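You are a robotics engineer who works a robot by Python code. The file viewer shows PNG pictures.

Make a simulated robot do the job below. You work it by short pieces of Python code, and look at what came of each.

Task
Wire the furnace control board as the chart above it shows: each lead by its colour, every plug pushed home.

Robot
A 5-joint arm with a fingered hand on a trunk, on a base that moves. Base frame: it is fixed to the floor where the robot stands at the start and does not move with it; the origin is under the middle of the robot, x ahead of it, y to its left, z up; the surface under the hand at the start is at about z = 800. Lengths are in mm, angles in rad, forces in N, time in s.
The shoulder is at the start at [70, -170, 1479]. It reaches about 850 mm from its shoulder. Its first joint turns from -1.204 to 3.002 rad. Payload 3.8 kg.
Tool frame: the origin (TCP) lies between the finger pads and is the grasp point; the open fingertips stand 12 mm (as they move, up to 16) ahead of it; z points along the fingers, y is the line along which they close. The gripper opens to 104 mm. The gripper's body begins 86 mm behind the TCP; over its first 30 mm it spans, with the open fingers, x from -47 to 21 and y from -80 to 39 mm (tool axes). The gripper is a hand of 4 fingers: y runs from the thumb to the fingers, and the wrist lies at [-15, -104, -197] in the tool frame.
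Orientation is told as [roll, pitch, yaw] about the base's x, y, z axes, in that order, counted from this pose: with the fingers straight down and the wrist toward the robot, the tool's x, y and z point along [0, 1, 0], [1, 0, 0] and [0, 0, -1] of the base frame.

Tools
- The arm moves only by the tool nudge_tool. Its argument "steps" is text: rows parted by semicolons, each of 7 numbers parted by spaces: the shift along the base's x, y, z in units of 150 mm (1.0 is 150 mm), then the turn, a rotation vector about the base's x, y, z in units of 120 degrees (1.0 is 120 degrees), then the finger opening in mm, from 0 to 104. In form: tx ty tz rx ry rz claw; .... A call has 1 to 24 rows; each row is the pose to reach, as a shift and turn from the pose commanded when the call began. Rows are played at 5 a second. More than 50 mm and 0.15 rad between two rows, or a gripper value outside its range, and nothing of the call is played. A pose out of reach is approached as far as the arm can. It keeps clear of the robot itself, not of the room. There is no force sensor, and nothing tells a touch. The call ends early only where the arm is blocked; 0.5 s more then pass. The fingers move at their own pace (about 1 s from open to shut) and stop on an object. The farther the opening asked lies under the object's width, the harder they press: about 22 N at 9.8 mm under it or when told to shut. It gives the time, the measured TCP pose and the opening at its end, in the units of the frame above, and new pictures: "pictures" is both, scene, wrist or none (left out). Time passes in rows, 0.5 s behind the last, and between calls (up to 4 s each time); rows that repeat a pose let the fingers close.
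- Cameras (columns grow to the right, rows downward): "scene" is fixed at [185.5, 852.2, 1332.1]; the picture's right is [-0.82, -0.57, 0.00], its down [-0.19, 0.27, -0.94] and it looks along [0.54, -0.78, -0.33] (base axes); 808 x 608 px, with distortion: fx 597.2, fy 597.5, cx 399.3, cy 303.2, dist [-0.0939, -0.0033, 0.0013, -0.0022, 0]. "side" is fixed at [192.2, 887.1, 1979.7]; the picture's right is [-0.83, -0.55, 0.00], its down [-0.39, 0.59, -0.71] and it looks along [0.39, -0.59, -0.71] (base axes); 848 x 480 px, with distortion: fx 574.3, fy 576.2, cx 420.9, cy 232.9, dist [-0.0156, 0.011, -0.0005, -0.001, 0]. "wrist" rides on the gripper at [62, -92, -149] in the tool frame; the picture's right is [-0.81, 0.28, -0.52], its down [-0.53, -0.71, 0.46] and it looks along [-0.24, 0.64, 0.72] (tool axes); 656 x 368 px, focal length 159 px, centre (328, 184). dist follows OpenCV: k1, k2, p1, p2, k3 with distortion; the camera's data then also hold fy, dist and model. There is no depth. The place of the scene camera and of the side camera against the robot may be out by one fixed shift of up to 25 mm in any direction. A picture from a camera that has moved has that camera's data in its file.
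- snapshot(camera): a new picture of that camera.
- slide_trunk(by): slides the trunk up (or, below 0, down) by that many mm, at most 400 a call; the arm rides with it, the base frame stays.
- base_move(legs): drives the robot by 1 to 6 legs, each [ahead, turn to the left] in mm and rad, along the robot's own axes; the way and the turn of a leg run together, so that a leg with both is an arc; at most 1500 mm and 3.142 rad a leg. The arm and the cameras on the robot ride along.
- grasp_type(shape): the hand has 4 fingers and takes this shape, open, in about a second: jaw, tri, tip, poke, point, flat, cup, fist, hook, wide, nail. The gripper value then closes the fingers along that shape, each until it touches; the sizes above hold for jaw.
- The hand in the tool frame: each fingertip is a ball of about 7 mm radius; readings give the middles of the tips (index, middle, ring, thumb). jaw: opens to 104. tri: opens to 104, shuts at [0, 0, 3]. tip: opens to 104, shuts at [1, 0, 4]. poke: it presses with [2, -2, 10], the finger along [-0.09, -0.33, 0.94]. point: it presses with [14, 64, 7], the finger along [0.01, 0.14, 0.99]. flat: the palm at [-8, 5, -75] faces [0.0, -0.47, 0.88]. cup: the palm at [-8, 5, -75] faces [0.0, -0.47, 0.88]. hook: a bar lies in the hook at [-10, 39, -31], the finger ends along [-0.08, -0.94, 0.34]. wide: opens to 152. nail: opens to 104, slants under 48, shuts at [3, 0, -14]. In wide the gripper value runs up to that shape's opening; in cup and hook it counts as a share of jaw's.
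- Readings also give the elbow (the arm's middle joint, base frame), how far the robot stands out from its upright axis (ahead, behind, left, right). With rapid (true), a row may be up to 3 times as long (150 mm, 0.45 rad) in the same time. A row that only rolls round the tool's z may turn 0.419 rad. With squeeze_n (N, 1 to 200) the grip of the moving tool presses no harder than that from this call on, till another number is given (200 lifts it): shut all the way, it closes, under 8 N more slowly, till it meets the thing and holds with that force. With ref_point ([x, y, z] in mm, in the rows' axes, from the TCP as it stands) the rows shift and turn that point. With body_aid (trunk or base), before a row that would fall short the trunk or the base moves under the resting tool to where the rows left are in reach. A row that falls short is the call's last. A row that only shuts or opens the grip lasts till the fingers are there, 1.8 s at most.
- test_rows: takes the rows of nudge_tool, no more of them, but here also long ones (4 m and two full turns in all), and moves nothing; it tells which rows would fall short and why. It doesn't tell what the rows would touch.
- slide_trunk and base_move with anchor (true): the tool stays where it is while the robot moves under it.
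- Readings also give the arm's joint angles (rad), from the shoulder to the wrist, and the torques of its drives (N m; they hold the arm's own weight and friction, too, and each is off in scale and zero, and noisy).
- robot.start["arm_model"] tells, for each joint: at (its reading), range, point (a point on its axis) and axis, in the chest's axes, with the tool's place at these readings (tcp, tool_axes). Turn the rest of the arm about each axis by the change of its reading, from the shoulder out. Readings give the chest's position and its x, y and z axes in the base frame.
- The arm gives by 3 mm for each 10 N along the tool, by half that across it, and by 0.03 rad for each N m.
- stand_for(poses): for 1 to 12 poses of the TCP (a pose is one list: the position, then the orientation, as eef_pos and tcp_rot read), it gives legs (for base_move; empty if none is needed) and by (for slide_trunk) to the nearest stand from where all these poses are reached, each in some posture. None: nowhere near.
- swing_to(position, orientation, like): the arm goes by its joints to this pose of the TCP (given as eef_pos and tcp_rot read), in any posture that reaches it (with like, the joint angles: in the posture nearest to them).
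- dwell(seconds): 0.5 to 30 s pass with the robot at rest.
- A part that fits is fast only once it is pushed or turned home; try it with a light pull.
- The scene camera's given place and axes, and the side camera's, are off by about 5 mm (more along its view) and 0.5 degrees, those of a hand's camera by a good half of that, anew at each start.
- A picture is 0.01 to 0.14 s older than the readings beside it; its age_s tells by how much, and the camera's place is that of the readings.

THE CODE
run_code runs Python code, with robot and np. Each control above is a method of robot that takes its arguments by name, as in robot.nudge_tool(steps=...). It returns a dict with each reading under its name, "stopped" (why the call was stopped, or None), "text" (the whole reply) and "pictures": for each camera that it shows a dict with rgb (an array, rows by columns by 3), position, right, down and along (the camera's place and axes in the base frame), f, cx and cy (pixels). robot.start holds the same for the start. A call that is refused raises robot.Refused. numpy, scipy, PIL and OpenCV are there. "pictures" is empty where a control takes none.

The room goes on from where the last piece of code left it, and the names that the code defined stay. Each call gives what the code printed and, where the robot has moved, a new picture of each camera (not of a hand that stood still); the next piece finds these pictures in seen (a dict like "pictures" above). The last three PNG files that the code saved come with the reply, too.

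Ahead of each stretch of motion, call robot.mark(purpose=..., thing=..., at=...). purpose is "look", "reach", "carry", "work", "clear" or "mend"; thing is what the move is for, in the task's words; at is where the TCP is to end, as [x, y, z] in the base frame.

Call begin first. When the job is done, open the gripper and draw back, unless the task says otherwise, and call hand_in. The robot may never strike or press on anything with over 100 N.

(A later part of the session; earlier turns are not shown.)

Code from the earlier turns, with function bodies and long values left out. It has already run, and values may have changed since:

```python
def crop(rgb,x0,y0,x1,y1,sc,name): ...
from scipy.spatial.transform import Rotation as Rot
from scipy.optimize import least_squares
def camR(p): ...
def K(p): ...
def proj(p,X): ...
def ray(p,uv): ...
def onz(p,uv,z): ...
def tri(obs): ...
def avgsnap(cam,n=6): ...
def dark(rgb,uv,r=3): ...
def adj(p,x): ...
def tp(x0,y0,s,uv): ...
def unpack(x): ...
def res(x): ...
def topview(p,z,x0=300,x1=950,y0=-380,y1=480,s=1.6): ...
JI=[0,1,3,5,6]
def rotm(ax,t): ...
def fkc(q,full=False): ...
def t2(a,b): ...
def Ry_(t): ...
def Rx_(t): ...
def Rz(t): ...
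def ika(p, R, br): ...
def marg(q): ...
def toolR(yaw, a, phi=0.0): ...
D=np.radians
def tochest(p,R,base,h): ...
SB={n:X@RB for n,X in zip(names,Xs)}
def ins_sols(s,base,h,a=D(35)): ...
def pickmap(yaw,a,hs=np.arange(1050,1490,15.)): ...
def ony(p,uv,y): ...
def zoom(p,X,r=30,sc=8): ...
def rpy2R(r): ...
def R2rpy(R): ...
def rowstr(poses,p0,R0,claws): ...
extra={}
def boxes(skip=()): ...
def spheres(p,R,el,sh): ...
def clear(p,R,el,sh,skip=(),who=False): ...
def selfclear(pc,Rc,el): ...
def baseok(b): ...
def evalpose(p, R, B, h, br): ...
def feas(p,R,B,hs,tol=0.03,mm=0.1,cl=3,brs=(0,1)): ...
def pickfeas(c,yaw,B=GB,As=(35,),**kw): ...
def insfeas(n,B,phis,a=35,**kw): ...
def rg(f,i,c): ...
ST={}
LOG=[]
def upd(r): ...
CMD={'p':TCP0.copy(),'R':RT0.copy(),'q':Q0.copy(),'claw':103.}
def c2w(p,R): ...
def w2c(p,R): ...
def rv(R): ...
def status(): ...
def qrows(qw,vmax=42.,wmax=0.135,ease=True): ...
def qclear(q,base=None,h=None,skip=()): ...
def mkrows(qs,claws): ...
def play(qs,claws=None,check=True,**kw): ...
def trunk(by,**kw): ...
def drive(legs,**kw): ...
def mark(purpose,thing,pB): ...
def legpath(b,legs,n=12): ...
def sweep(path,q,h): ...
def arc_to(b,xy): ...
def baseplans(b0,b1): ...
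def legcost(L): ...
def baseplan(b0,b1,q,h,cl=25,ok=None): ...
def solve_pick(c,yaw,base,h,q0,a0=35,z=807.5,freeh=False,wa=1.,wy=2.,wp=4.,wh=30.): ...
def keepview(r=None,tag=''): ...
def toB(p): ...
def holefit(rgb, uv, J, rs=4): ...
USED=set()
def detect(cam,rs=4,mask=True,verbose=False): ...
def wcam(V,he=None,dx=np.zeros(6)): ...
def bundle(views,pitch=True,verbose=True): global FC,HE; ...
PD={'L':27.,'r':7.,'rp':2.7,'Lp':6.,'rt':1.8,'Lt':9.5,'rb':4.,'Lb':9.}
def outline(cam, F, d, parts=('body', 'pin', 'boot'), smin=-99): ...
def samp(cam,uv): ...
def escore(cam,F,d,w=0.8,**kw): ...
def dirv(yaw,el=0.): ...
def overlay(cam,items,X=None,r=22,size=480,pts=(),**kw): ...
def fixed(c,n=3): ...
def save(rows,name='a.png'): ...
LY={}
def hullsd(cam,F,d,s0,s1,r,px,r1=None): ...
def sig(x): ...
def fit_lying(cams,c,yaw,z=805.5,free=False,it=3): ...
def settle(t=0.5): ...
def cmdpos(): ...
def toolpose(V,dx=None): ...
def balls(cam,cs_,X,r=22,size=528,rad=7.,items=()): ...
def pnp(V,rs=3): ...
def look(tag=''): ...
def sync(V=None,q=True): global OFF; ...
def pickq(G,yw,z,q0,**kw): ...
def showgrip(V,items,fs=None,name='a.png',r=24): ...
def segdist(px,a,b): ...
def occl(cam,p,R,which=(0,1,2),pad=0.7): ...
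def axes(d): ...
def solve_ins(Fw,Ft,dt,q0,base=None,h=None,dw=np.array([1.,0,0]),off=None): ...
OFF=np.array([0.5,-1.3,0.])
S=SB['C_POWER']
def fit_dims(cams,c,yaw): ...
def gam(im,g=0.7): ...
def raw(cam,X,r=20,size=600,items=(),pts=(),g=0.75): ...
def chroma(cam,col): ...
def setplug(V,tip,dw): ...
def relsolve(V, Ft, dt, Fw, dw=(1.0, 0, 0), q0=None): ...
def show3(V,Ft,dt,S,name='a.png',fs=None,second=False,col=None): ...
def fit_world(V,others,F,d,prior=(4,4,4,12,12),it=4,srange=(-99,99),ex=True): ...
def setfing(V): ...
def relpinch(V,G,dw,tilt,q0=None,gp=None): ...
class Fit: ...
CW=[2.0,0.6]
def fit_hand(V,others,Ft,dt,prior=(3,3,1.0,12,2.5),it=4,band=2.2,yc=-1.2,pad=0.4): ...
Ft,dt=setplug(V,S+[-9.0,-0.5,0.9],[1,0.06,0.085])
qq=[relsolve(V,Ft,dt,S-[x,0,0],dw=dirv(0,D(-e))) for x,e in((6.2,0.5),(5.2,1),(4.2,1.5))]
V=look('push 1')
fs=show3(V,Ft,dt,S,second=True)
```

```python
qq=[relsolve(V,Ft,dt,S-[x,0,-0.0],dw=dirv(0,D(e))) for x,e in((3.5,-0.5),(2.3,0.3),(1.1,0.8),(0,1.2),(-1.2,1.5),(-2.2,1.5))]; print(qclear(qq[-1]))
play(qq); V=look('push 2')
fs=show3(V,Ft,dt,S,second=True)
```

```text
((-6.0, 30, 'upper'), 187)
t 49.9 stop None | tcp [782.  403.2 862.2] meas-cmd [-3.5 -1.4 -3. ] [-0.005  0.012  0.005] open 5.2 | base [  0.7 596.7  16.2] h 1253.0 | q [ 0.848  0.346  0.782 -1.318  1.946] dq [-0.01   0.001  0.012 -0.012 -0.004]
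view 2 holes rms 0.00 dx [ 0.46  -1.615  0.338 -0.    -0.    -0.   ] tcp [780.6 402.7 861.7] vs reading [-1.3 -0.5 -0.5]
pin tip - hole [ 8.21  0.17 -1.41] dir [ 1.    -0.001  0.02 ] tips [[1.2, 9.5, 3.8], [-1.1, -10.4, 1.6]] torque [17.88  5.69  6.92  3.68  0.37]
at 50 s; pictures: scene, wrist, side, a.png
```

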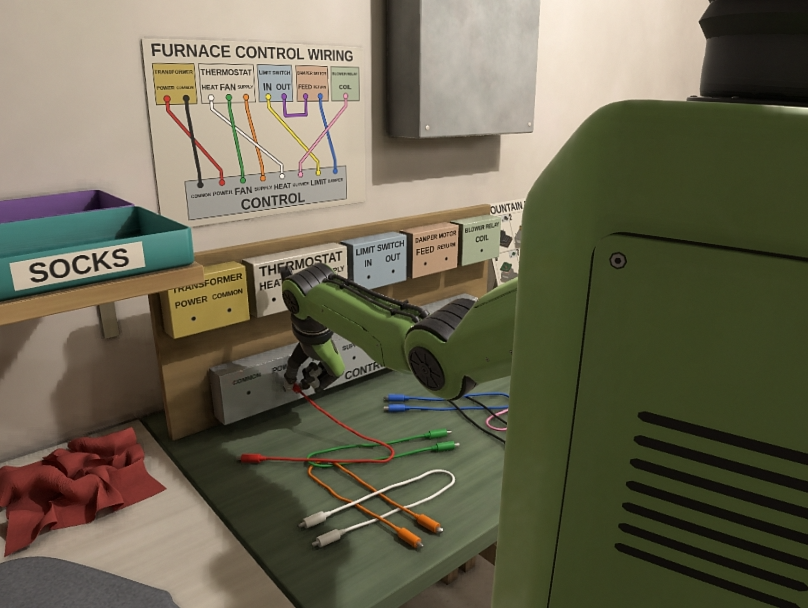

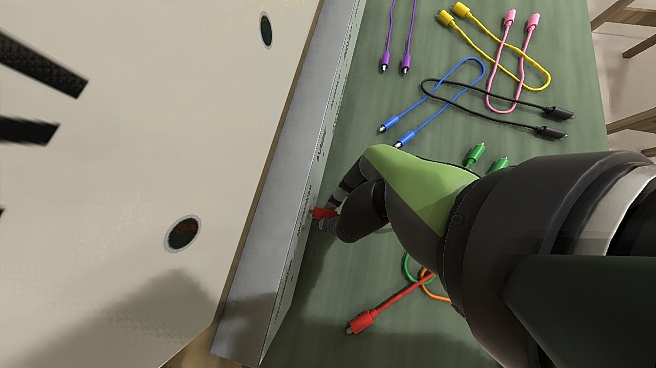

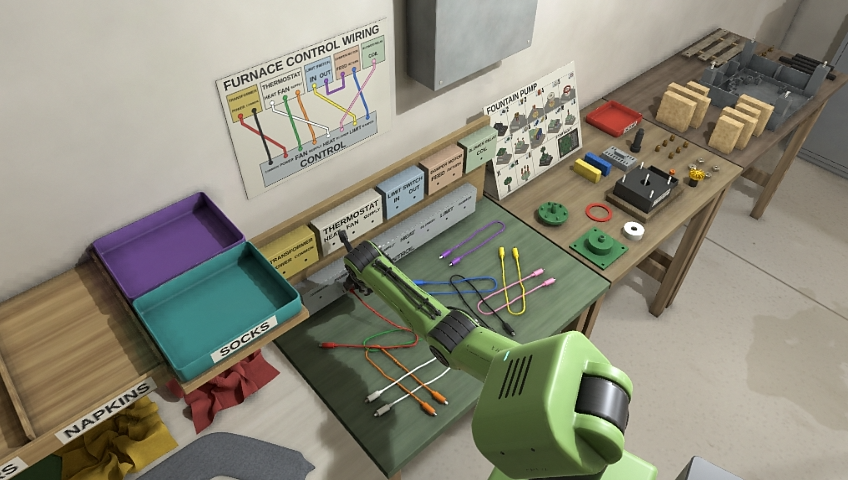

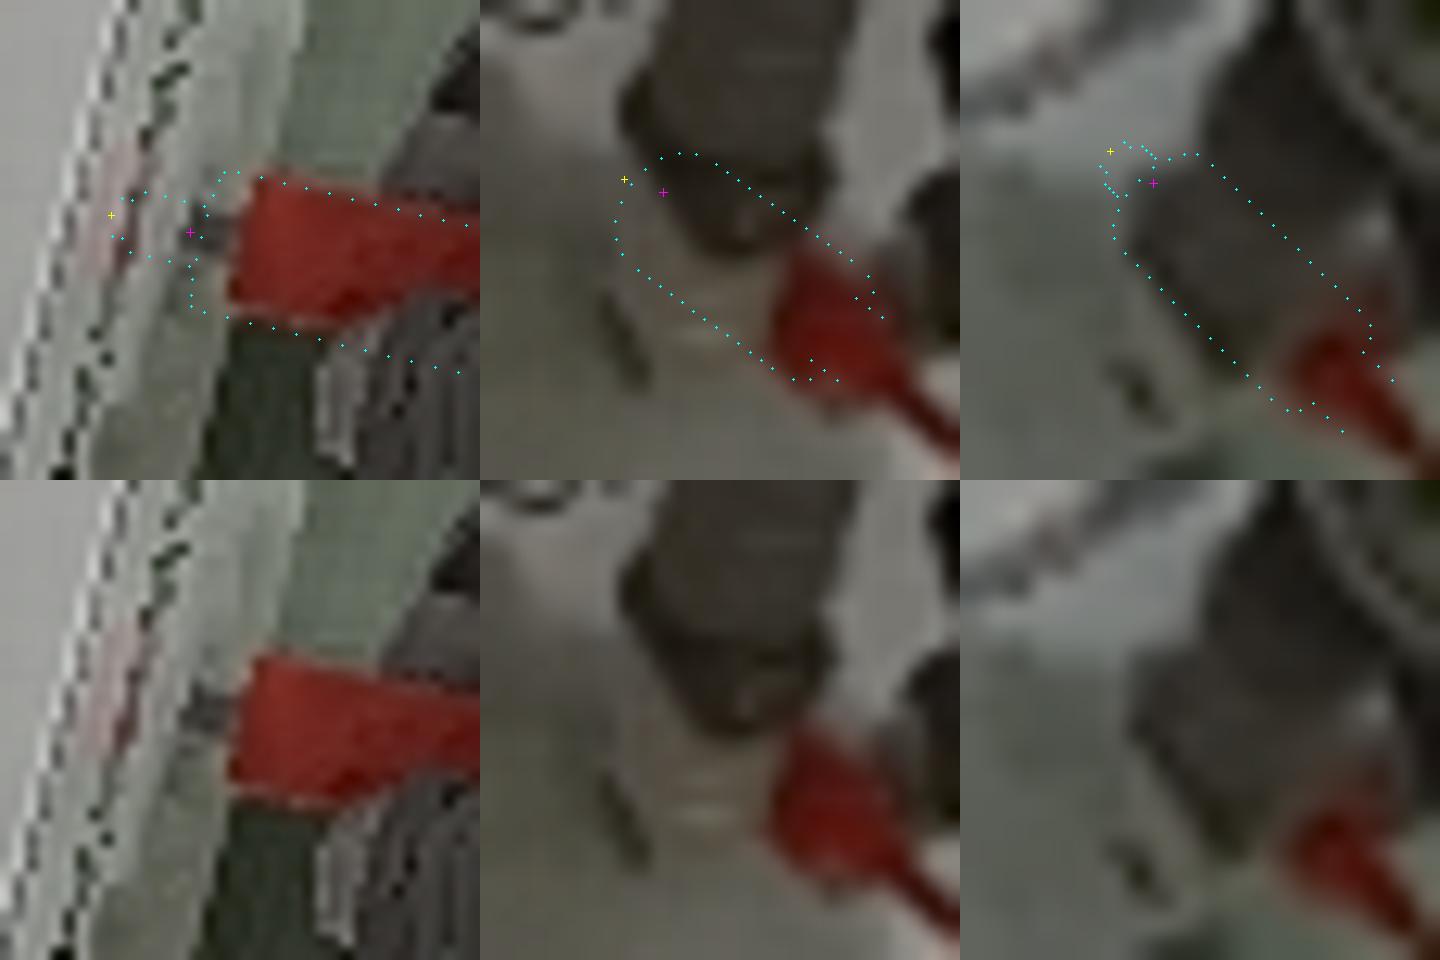

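```python
def shift(dp,drot=(0,0,0),q0=None,Ft_=None,dt_=None):
    # move the commanded plug front by dp and turn its axis by drot (board frame)
    Ft_=Ft if Ft_ is None else Ft_; dt_=dt if dt_ is None else dt_
    pc,Rc=c2w(CMD['p'],CMD['R']); Fw=pc+Rc@Ft_+dp; dw=Rot.from_rotvec(drot).apply(Rc@dt_)
    def f(q):
        p,R=c2w(*fkc(q)); return np.r_[p+R@Ft_-Fw,(R@dt_-dw)*150]
    s=least_squares(f,CMD['q'] if q0 is None else q0); assert s.cost<0.05 and marg(s.x)>0.01,(s.cost,s.x); return s.x
def force(tau0,tau=None,q=None):
    tau=np.array(LOG[-1]['joint torques'])[JI] if tau is None else tau
    p,R,pts,axs=fkc(ST['q'] if q is None else q,True); J=np.cross(axs,p-pts)/1000; w=1/np.array([.35,.35,.25,.1,.04])
    return (ST['Rch']@np.linalg.lstsq(J*w[:,None],(tau-tau0)*w,rcond=None)[0]).round(1)
T0=np.array([13.6,5.8,4.5,0.7,0.0]); print(force(T0))
play([shift([0,0,1]),shift([0,0,2])]); V=look('push 3'); print(force(T0))
fs=show3(V,Ft,dt,S,second=True)
```

```text
[16.3  0.4 -2.7]
t 50.6 stop None | tcp [780.4 404.1 861.9] meas-cmd [-6.2  0.1 -4.4] [-0.006  0.014  0.005] open 5.2 | base [  2.1 595.9  16.2] h 1252.7 | q [ 0.841  0.347  0.796 -1.326  1.948] dq [-0.016  0.001  0.018 -0.013 -0.002]
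view 2 holes rms 0.01 dx [ 0.67  -1.019 -0.48  -0.001 -0.     0.001] tcp [780.2 402.7 862.5] vs reading [-0.2 -1.4  0.6]
[13.7 -0.6 -1.1]
pin tip - hole [ 7.78  0.11 -0.76] dir [ 1.    -0.002  0.017] tips [[1.2, 9.5, 3.8], [-1.1, -10.4, 1.6]] torque [17.73  6.67  6.95  3.34  0.31]
at 51 s; pictures: scene, wrist, side, a.png
```

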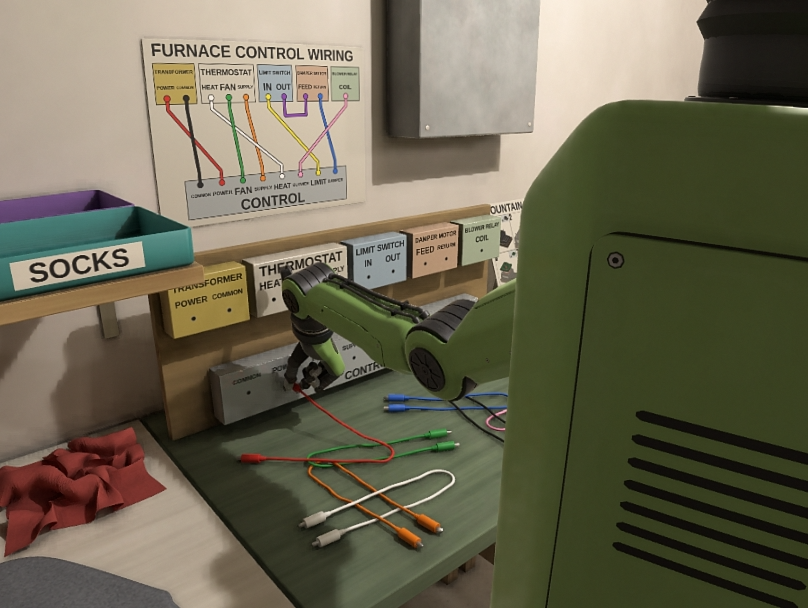

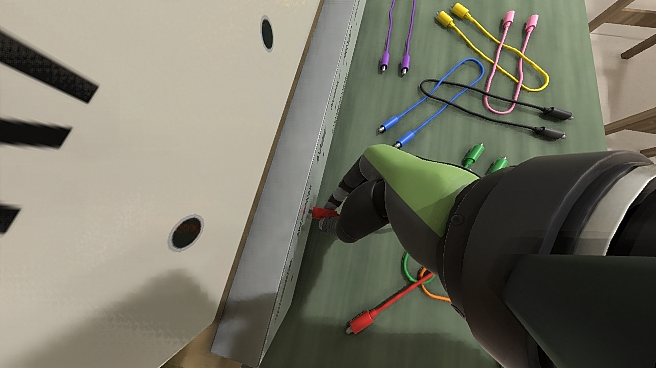

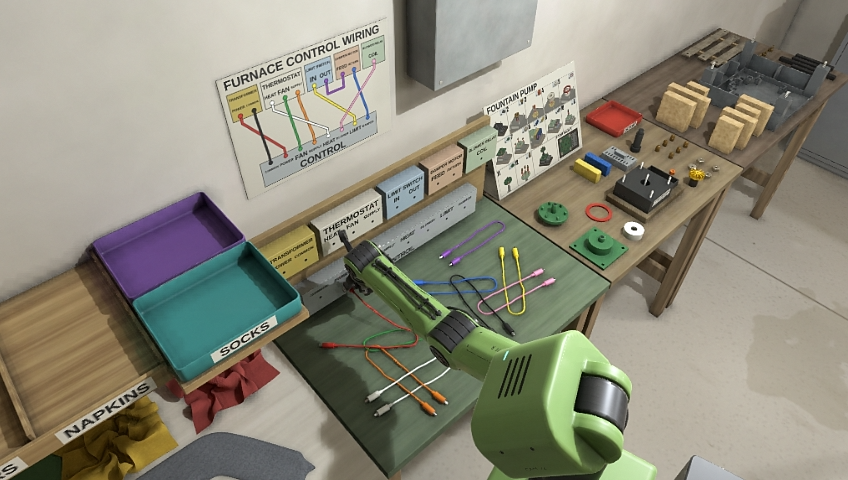

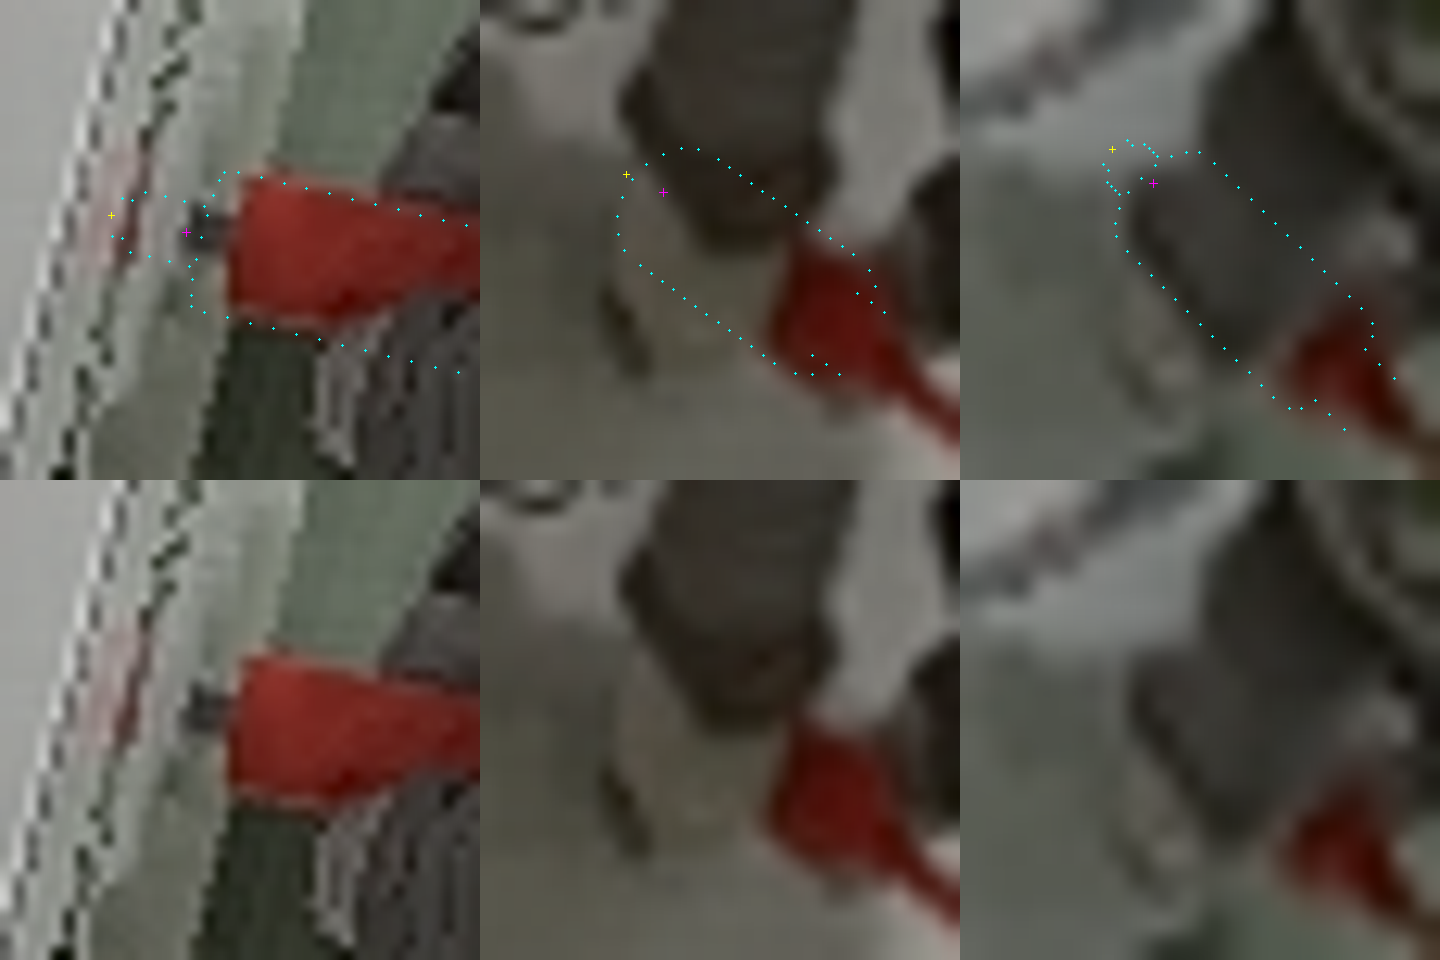

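```python
def fit_socket(V,others,S,gap=3.,ex=True,it=4,verbose=True):
    p,R=V['tp'],V['tR']
    def g(x):
        d=dirv(D(x[1]),D(x[2])); return S+[0,x[3],x[4]]-(gap+x[0])*d,d
    x=np.zeros(5)
    for i in range(it):
        f_=[Fit(c,*g(x),excl=occl(c,p,R,pad=0.4) if ex else None) for c in([V['cam']] if V.get('cam') else [])+others]
        s=least_squares(lambda x:np.r_[np.concatenate([f.res(*g(x)) for f in f_]),x/np.array([5,10,10,.4,.4])*2],x+1e-3,loss='soft_l1',max_nfev=25); x=s.x
    if verbose: print('gap %.1f yaw %.1f pitch %.1f'%(gap+x[0],x[1],x[2]),x[3:].round(1),'sd',(2*np.sqrt(np.diag(np.linalg.inv(s.jac.T@s.jac))))[:3].round(1))
    return g(x)
setfing(V); Fw,dw=fit_socket(V,fs,S,4.)
L=((V['cam'],Fw-3*dw,19),(fs[0],Fw-10*dw,14),(fs[1],Fw-10*dw,10)); save([[raw(c,X,r=rr,size=480,items=[(Fw,dw)],pts=[S]) for c,X,rr in L]])
print(cmdpos(),V['tp'],'camera to face',S[0]-V['cam']['position'][0])
```

```text
gap 4.4 yaw 1.7 pitch 6.0 [-0.3  0. ] sd [0.2 0.7 1.3]
[786.629 403.22  864.825] [780.212 402.679 862.481] camera to face 31.102774995456798
at 51 s; pictures: scene, wrist, side, a.png
```

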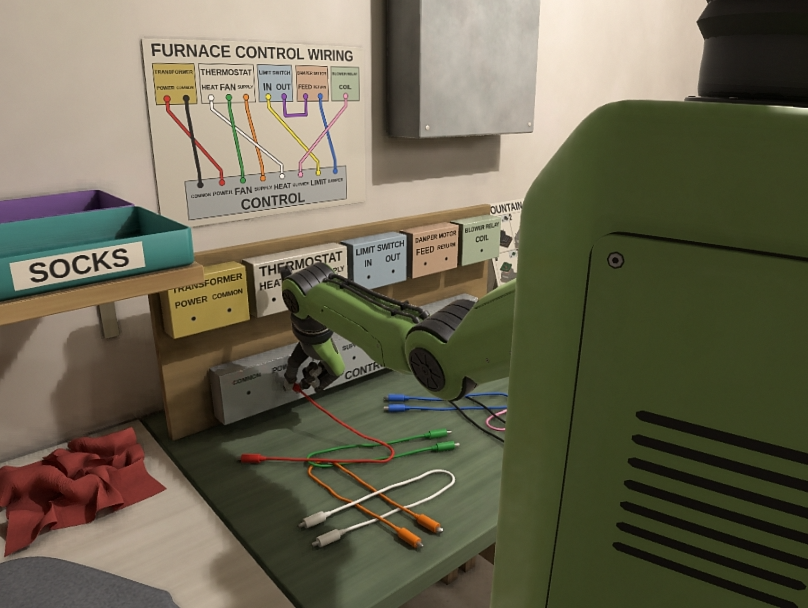

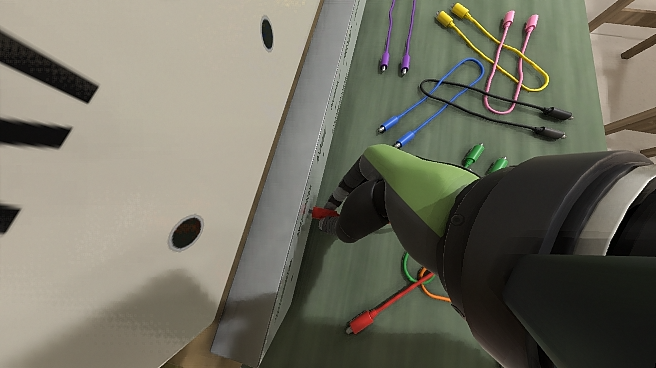

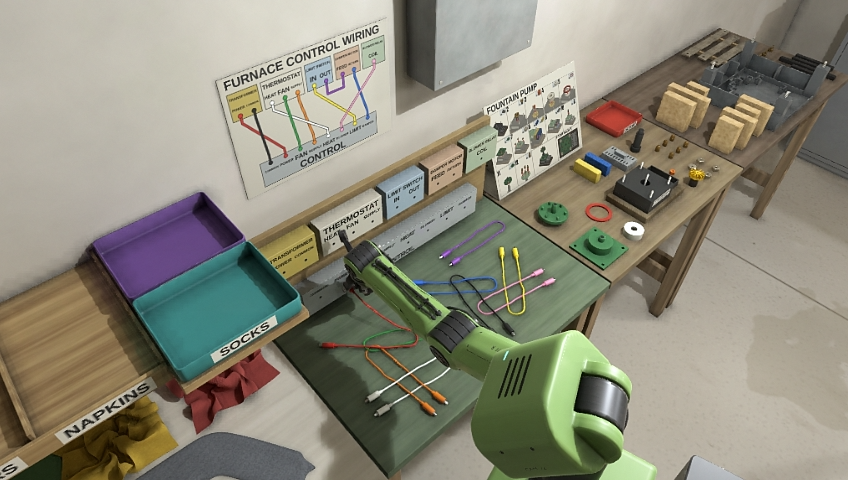

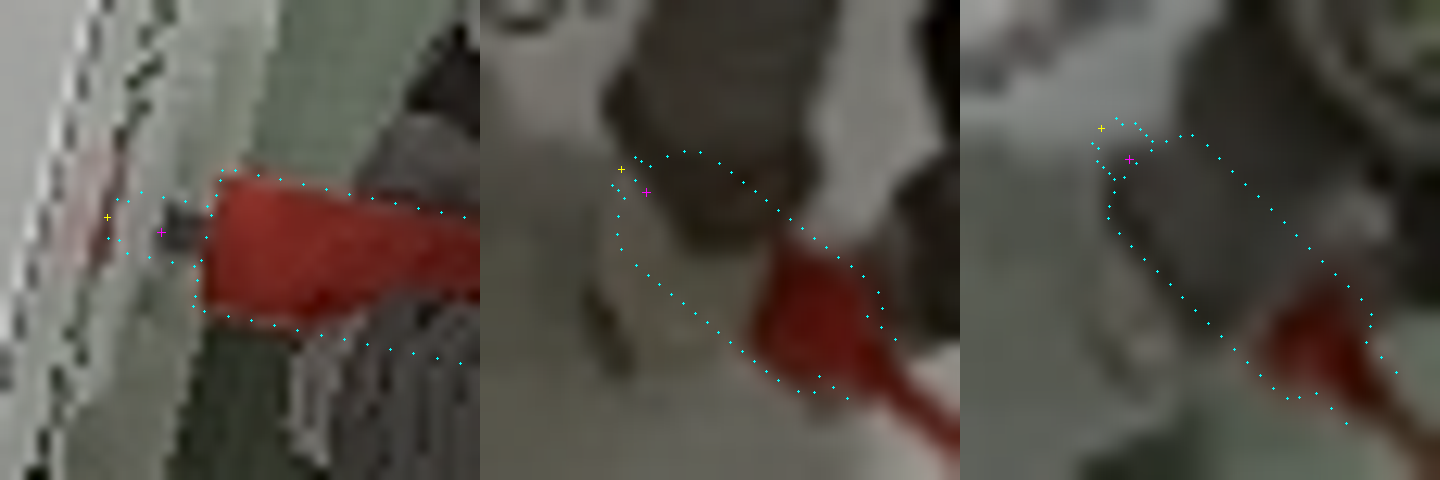

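```python
play([shift([0.3*k,0.15*k,0.8*k],[0,D(0.3*k),0]) for k in(1,2,3,4)]); V=look('push 4'); print(force(T0))
def showsock(V,S,gap=3.,second=False):
    fs=[fixed('scene'),fixed('side')]; setfing(V); Fw,dw=fit_socket(V,fs,S,gap)
    L=((V['cam'],Fw-3*dw,19),(fs[0],Fw-10*dw,14),(fs[1],Fw-10*dw,10)); rows=[[raw(c,X,r=rr,size=480,items=[(Fw,dw)],pts=[S]) for c,X,rr in L]]
    if second: rows.append([raw(c,X,r=rr,size=480) for c,X,rr in L])
    save(rows); print('camera to face %.0f'%(S[0]-V['cam']['position'][0]),'in tool',(V['tR'].T@(Fw-15*dw-V['tp'])).round(1),(V['tR'].T@dw).round(2)); return Fw,dw
Fw,dw=showsock(V,S,3.)
```

```text
t 51.6 stop None | tcp [784.  404.6 866.2] meas-cmd [-4.2 -0.8 -3.4] [-0.006  0.003  0.003] open 5.6 | base [  2.8 596.5  16.2] h 1253.1 | q [ 0.867  0.346  0.768 -1.335  1.939] dq [-0.021  0.001  0.029 -0.011  0.   ]
view 2 holes rms 0.00 dx [-0.211 -2.6   -0.566 -0.     0.    -0.   ] tcp [783.  403.7 866.1] vs reading [-1.  -1.  -0.1]
[8.8 0.3 1.1]
gap 0.2 yaw 0.9 pitch -3.7 [-0.1  0.1] sd [0.2 0.5 1.4]
camera to face 26 in tool [4.  0.8 3.4] [ 0.86 -0.04  0.51]
at 52 s; pictures: scene, wrist, side, a.png
```

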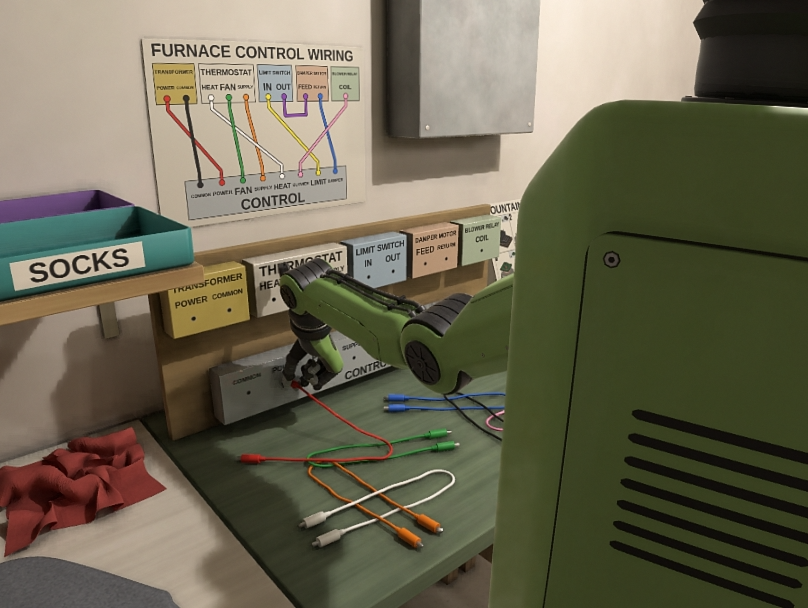

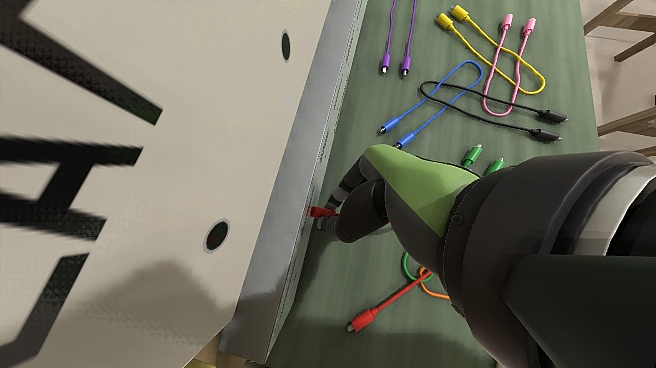

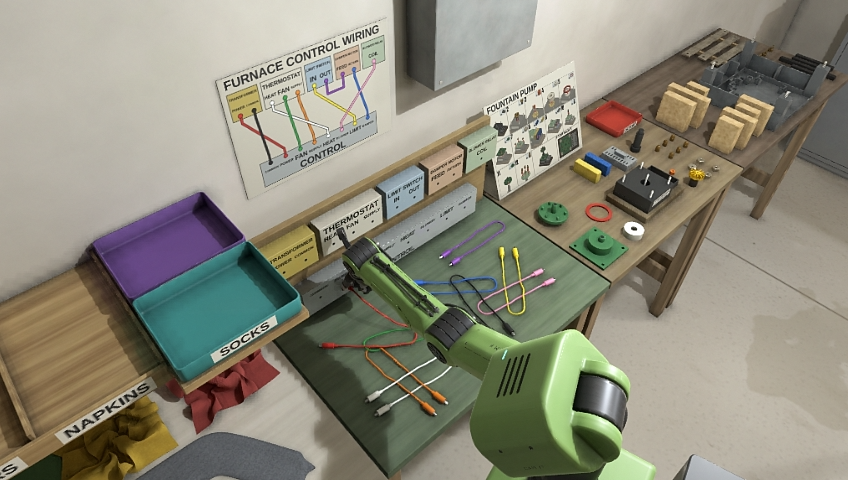

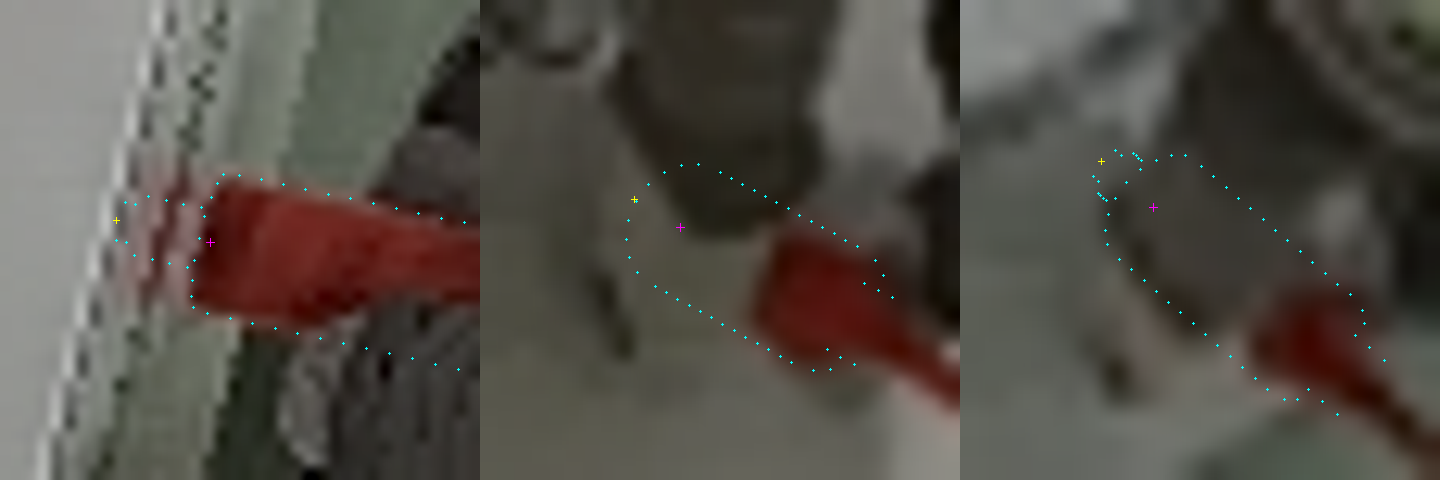

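```python
play([shift([-2.0,0,-0.6]),shift([-3.5,0,-1.2])]); print(force(T0))
play([CMD['q'],shift([-1.5,0,0]),shift([-3,0,0])],0,squeeze_n=3); V=look('pull'); print(force(T0))
Fw,dw=showsock(V,S,0.5)
```

```text
t 52.3 stop None | tcp [781.8 405.4 866.2] meas-cmd [-3.6  0.2 -1.6] [-0.006  0.003  0.003] open 5.5 | base [  3.9 596.3  16.3] h 1253.4 | q [ 0.857  0.347  0.791 -1.347  1.939] dq [-0.011  0.001  0.017 -0.008 -0.004]
[ 0.9 -2.5  3.6]
t 53.6 stop None | tcp [781.  402.9 867.8] meas-cmd [-1.8 -3.  -0.1] [-0.004 -0.002  0.002] open 5.5 | base [  4.6 597.1  16.2] h 1254.1 | q [ 0.845  0.349  0.819 -1.36   1.943] dq [-0.007  0.003  0.014 -0.005 -0.003]
view 2 holes rms 0.01 dx [ 0.627 -1.189 -0.89   0.    -0.    -0.001] tcp [781.  402.6 867.3] vs reading [-0.  -0.3 -0.5]
[-5.1 -1.6  3.4]
gap 0.3 yaw 0.5 pitch -1.7 [-0.1  0.1] sd [0.2 0.6 1.4]
camera to face 28 in tool [4.7 0.5 6.1] [ 0.87 -0.06  0.48]
at 54 s; pictures: scene, wrist, side, a.png
```

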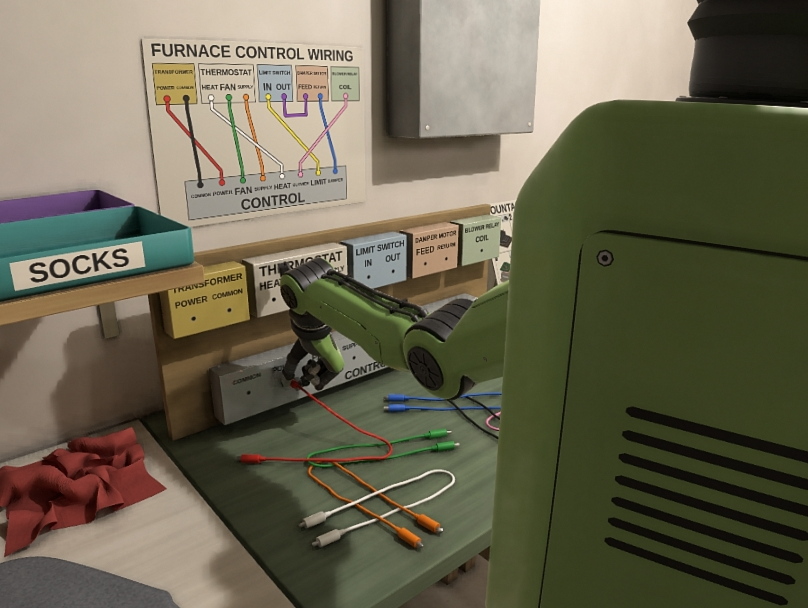

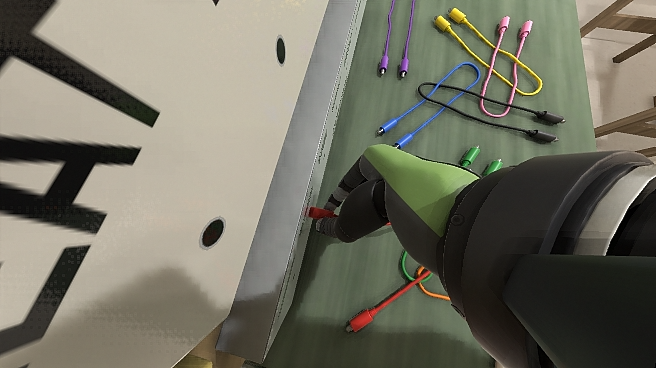

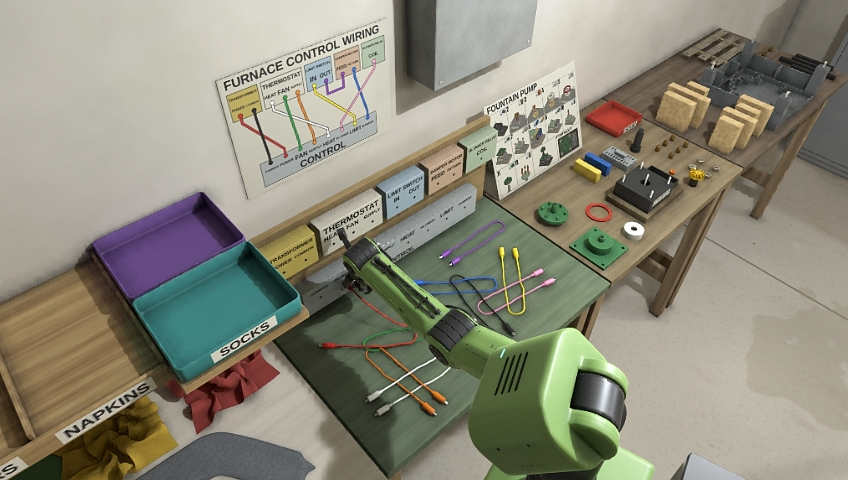

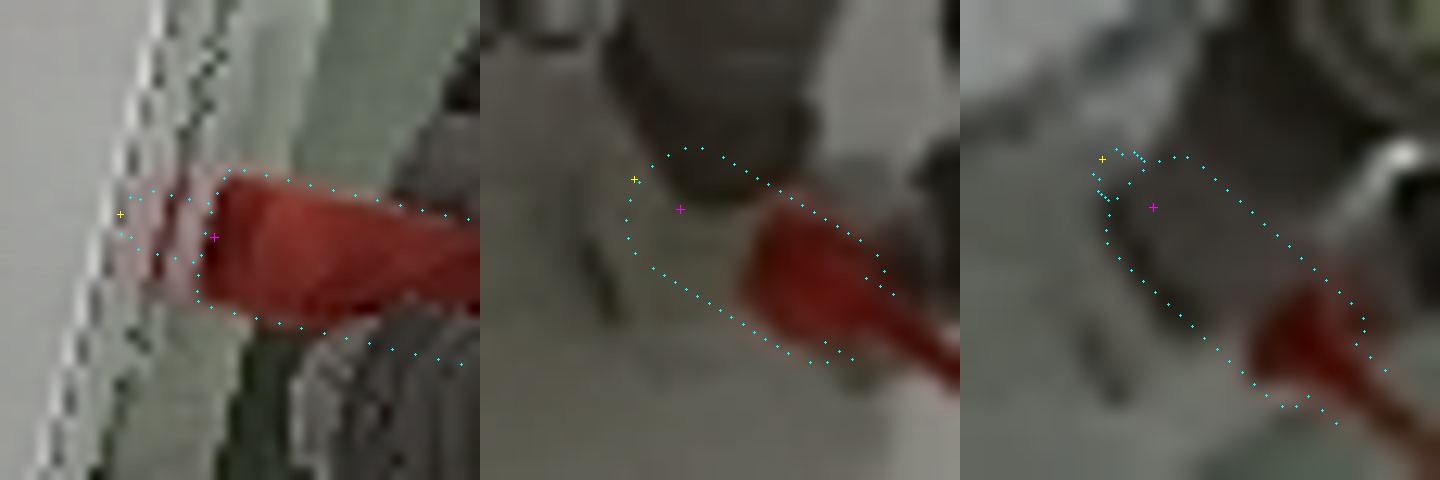

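```python
mark('clear','red lead plug in CONTROL POWER',S-[70,0,-30])
play([shift([1.5,0,-1.0])])
r=robot.grasp_type(shape='nail'); upd(r); status(); CMD['claw']=104.; print(ST['tips'])
USED.add('C_POWER'); extra['C_POWER']=(765,803,S[1]-7,S[1]+7,S[2]-7,S[2]+7)
V=look('opened'); sync(V); print(OFF); fs=[fixed('scene'),fixed('side')]
Fw,dw=showsock(V,S,0.5)
F,d=fit_lying([V['cam']]+fs,onz(fs[0],(252,458),805.5)[0],D(55)); print(F-14*d,np.degrees(np.arctan2(d[1],d[0])))
save([[raw(c,F-12*d,r=rr,size=400,items=[(F,d)]) for c,rr in((V['cam'],28),(fs[0],18),(fs[1],14))]],'b.png')
```

```text
t 54.1 stop None | tcp [781.5 402.6 867.3] meas-cmd [-2.4 -3.2  0.7] [-0.006  0.001  0.003] open 6.7 | base [  4.  597.1  16.2] h 1253.2 | q [ 0.85   0.349  0.803 -1.351  1.943] dq [-0.01   0.003  0.017 -0.007 -0.002]
t 55.0 stop None | tcp [783.4 403.7 867.4] meas-cmd [-0.2 -2.1  0.7] [-0.004  0.001  0.003] open 95.0 | base [  3.7 597.1  16.2] h 1253.2 | q [ 0.853  0.347  0.798 -1.349  1.941] dq [-0.007  0.001  0.012 -0.005 -0.004]
[[ -0.1  55.2   3.5]
 [ -9.2  -4.4 -48.3]
 [-25.1  -7.6 -55.4]
 [ -0.2 -58.2   2.1]]
view 2 holes rms 0.01 dx [ 0.749 -2.72  -0.285  0.    -0.    -0.001] tcp [781.5 403.5 867.1] vs reading [-1.9 -0.1 -0.3]
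[-0.922 -1.559  0.44 ]
gap 0.5 yaw 0.8 pitch -3.0 [0.1 0.2] sd [0.1 0.5 1.2]
camera to face 28 in tool [4.5 0.9 4.9] [ 0.86 -0.05  0.51]
[709.037 525.989 805.5  ] 43.70175408949576
at 55 s; pictures: scene, wrist, side, a.png, b.png
```

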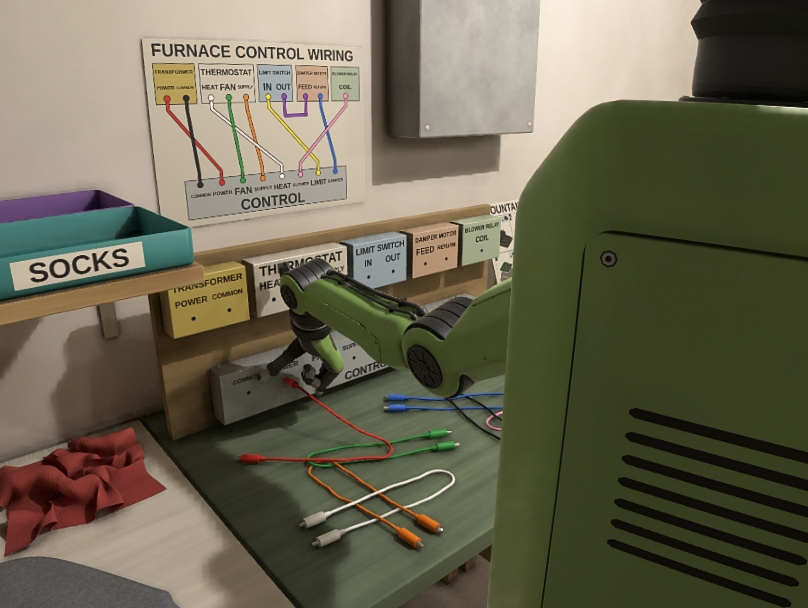

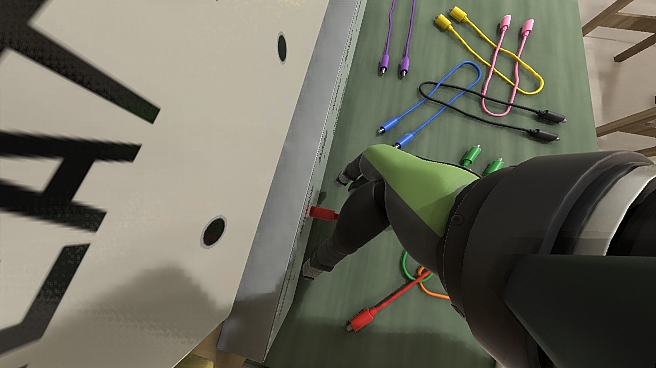

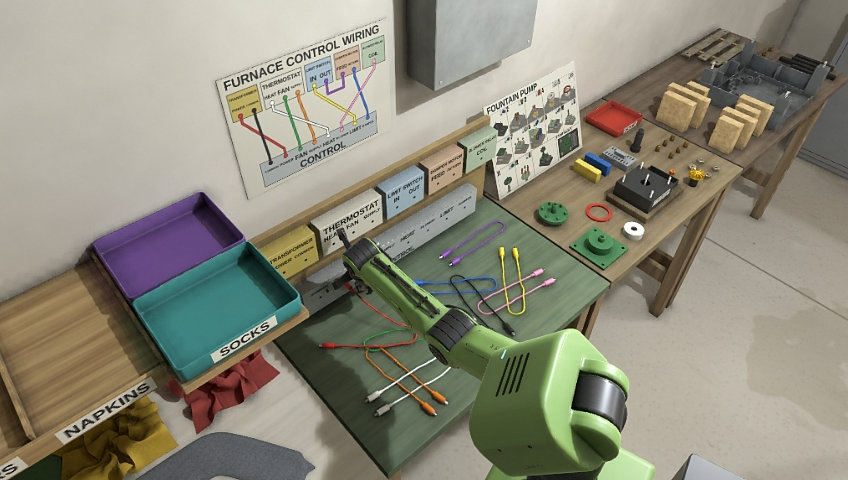

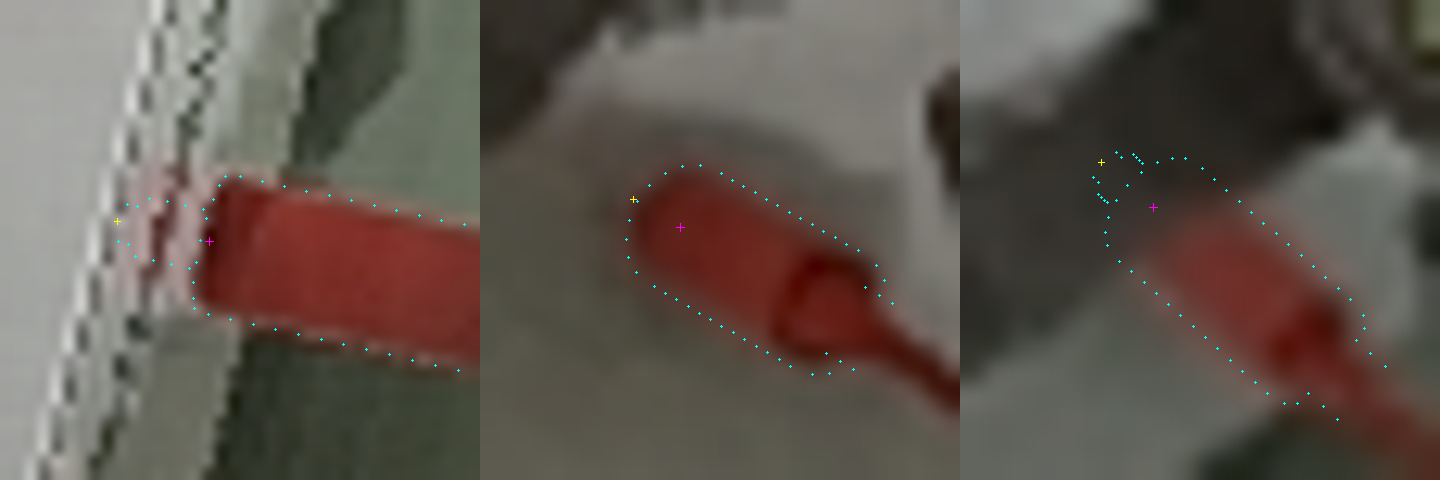

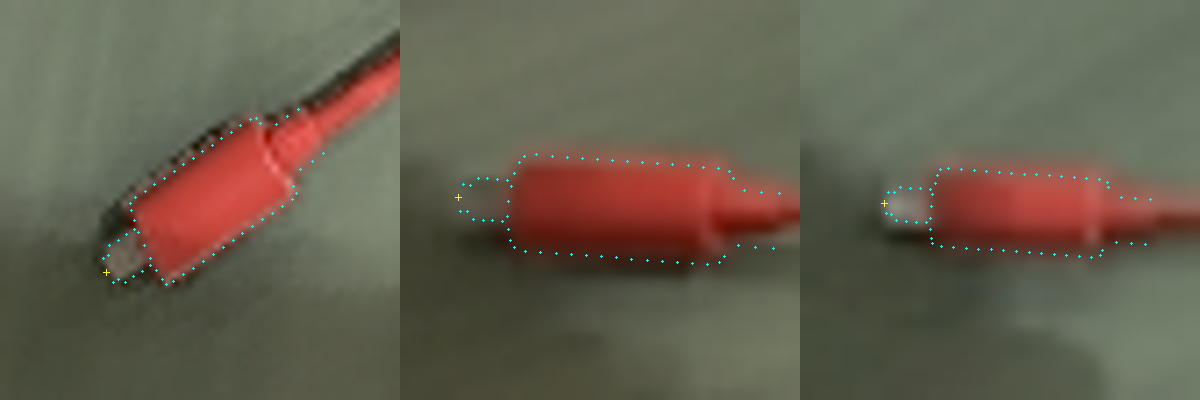

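```python
PD.update(r=6.25,L=27.5)
LY['red2']=(F,d); yw=np.arctan2(d[1],d[0]); G=F-17*d
for a0 in(33,36):
    q,h,e,er=solve_pick(G,yw,ST['base'],ST['h'],[0.4,0.27,1.4,-1,1.17],z=800,freeh=True,a0=a0); print(q,h,e,er)
    print(pickq(G,yw,800,q,a0=a0))
```

```text
[ 0.527  0.272  1.822 -1.499  1.239] 1038.8817753534295 [38.7  3.4  0.6] 0.0
(array([ 0.295,  0.224,  1.359, -0.765,  1.267]), array([41.6,  7. ,  1.3]), 0.01)
[ 0.496  0.275  1.825 -1.45   1.27 ] 1046.7114393922704 [40.4  2.9  0.5] 0.0
(array([ 0.284,  0.225,  1.358, -0.732,  1.291]), array([43.3,  6.6,  1.2]), 0.01)
at 55 s; pictures: none, as the robot has not moved
```

```python
a_=D(33); dtn=np.array([np.cos(a_),0,np.sin(a_)]); Ftn=np.array([3,0,-9.])+17*dtn
for ps in(12,8,5,2):
    b=np.r_[ST['base'][:2],D(ps)]
    q,h,e,er=solve_pick(G,yw,b,ST['h'],[0.4,0.27,1.4,-1,1.17],z=797,freeh=True,a0=33,wh=20); qi,ph,er2=solve_ins(SB['T_POWER'],Ftn,dtn,[0.9,0,1.2,-1.6,2.1],b,h)
    print(ps,q,round(h),e,'|',qi,ph,er2,qclear(qi,b,h))
```

```text
12 [ 0.417  0.165  1.668 -1.174  1.187] 1117 [42.1  5.7  0.9] | [ 1.234  0.079  1.03  -1.815  2.093] 44.2 0.0 ((10.7, 0, 'upper'), 204)
8 [ 0.382  0.071  1.465 -0.895  1.118] 1184 [44.6  6.7  0.9] | [ 1.138  0.001  0.981 -1.665  2.098] 45.8 0.0 ((10.7, 0, 'upper'), 191)
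5 [ 0.394  0.008  1.222 -0.644  1.065] 1246 [45.9  6.8  0.8] | [ 1.075 -0.054  0.884 -1.502  2.093] 47.2 0.0 ((10.7, 0, 'upper'), 181)
2 [ 0.444 -0.044  0.99  -0.453  1.016] 1286 [46.6  6.6  0.7] | [ 1.072 -0.106  0.739 -1.353  2.085] 48.4 0.0 ((10.7, 0, 'upper'), 179)
at 55 s; pictures: none, as the robot has not moved
```

```python
for dd in(0,-60):
  for t in(3,6,9):
    b=legpath(ST['base'],[[dd,D(t)]])[-1]
    q,h,e,er=solve_pick(G,yw,b,ST['h'],[0.4,0.27,1.4,-1,1.17],z=797,freeh=True,a0=33,wh=20); qi,ph,er2=solve_ins(SB['T_POWER'],Ftn,dtn,[0.9,0,1.2,-1.6,2.1],b,h)
    print(dd,t,q,round(h),e,'|',qi,ph,er2,qclear(qi,b,h,skip=('upper',)))
```

```text
0 3 [ 0.398  0.335  1.771 -1.359  1.32 ] 1098 [37.4  3.1  0.7] | [ 1.218  0.227  1.144 -1.926  2.079] 40.8 0.0 ((18.5, 29, 'shelf'), 212)
0 6 [ 0.351  0.402  1.772 -1.361  1.388] 1113 [35.6  2.2  0.5] | [ 1.159  0.29   1.206 -1.941  2.077] 38.7 0.0 ((11.7, 29, 'shelf'), 212)
0 9 [ 0.287  0.465  1.754 -1.33   1.467] 1137 [34.3  1.4  0.4] | [ 1.082  0.353  1.266 -1.94   2.081] 35.9 0.0 ((3.1, 29, 'shelf'), 209)
-60 3 [ 0.546  0.291  1.508 -1.204  1.272] 1099 [39.5  4.4  0.9] | [ 1.452  0.205  0.592 -1.596  2.09 ] 44.2 0.0 ((29.1, 29, 'shelf'), 221)
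-60 6 [ 0.519  0.354  1.536 -1.247  1.324] 1101 [37.7  3.4  0.7] | [ 1.397  0.263  0.703 -1.658  2.086] 42.9 0.0 ((25.0, 29, 'shelf'), 224)
-60 9 [ 0.476  0.416  1.544 -1.26   1.382] 1114 [36.1  2.5  0.6] | [ 1.328  0.321  0.804 -1.7    2.085] 41.1 0.0 ((19.3, 29, 'shelf'), 225)
at 55 s; pictures: none, as the robot has not moved
```

```python
mark('reach','second red plug',G)
qa=shift([-22,0,16],[0,D(-4),0])
qh,e,er=pickq(G+[15,-85,0],yw-D(12),905,[0.4,0.35,1.5,-1.2,1.4],a0=33,wa=0.5,wy=0.5,wp=0.5); print(qh,e)
qs=qrows([CMD['q'],qa,qh],vmax=35); print(len(qs),[qclear(q)[0][0] for q in qs])
play(qs,np.r_[80,np.linspace(70,24,len(qs)-1)]); settle(); V=look('nail hover'); print(ST['tips']); fs=[fixed('scene'),fixed('side')]
T=V['tp']+V['tips'][[0,3]]@V['tR'].T
save([[gam(balls(c,T,T.mean(0)+[0,0,15],r=rr,size=540)) for c,rr in((V['cam'],36),(fs[0],36),(fs[1],27))]])
```

```text
[ 0.427  0.384  1.564 -1.302  1.42 ] [34.2  4.2  4.8]
9 [2.4, 14.5, 19.9, 28.7, 36.8, 43.1, 47.4, 50.0, 50.8]
t 57.4 stop None | tcp [721.7 437.4 907.2] meas-cmd [ 1.2 -1.3  0.4] [ 0.004 -0.005 -0.   ] open 28.8 | base [  3.6 597.   16.2] h 1253.2 | q [ 0.426  0.384  1.562 -1.293  1.422] dq [-0.001  0.    -0.002  0.009  0.002]
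t 57.9 stop None | tcp [721.4 439.3 907.8] meas-cmd [0.9 0.6 1. ] [ 0.006 -0.001 -0.002] open 24.2 | base [  3.5 597.   16.2] h 1253.2 | q [ 0.431  0.384  1.56  -1.3    1.424] dq [ 0.004  0.    -0.004  0.002  0.004]
view 13 holes rms 0.09 dx [ 0.557 -0.488 -0.024  0.002 -0.    -0.   ] tcp [720.9 438.1 907.9] vs reading [-0.4 -1.2  0.1]
[[  2.6  18.  -14.6]
 [ -9.1  -4.3 -48.3]
 [-24.6  -7.3 -55.5]
 [  1.8 -19.9 -16.2]]
at 58 s; pictures: scene, wrist, side, a.png
```

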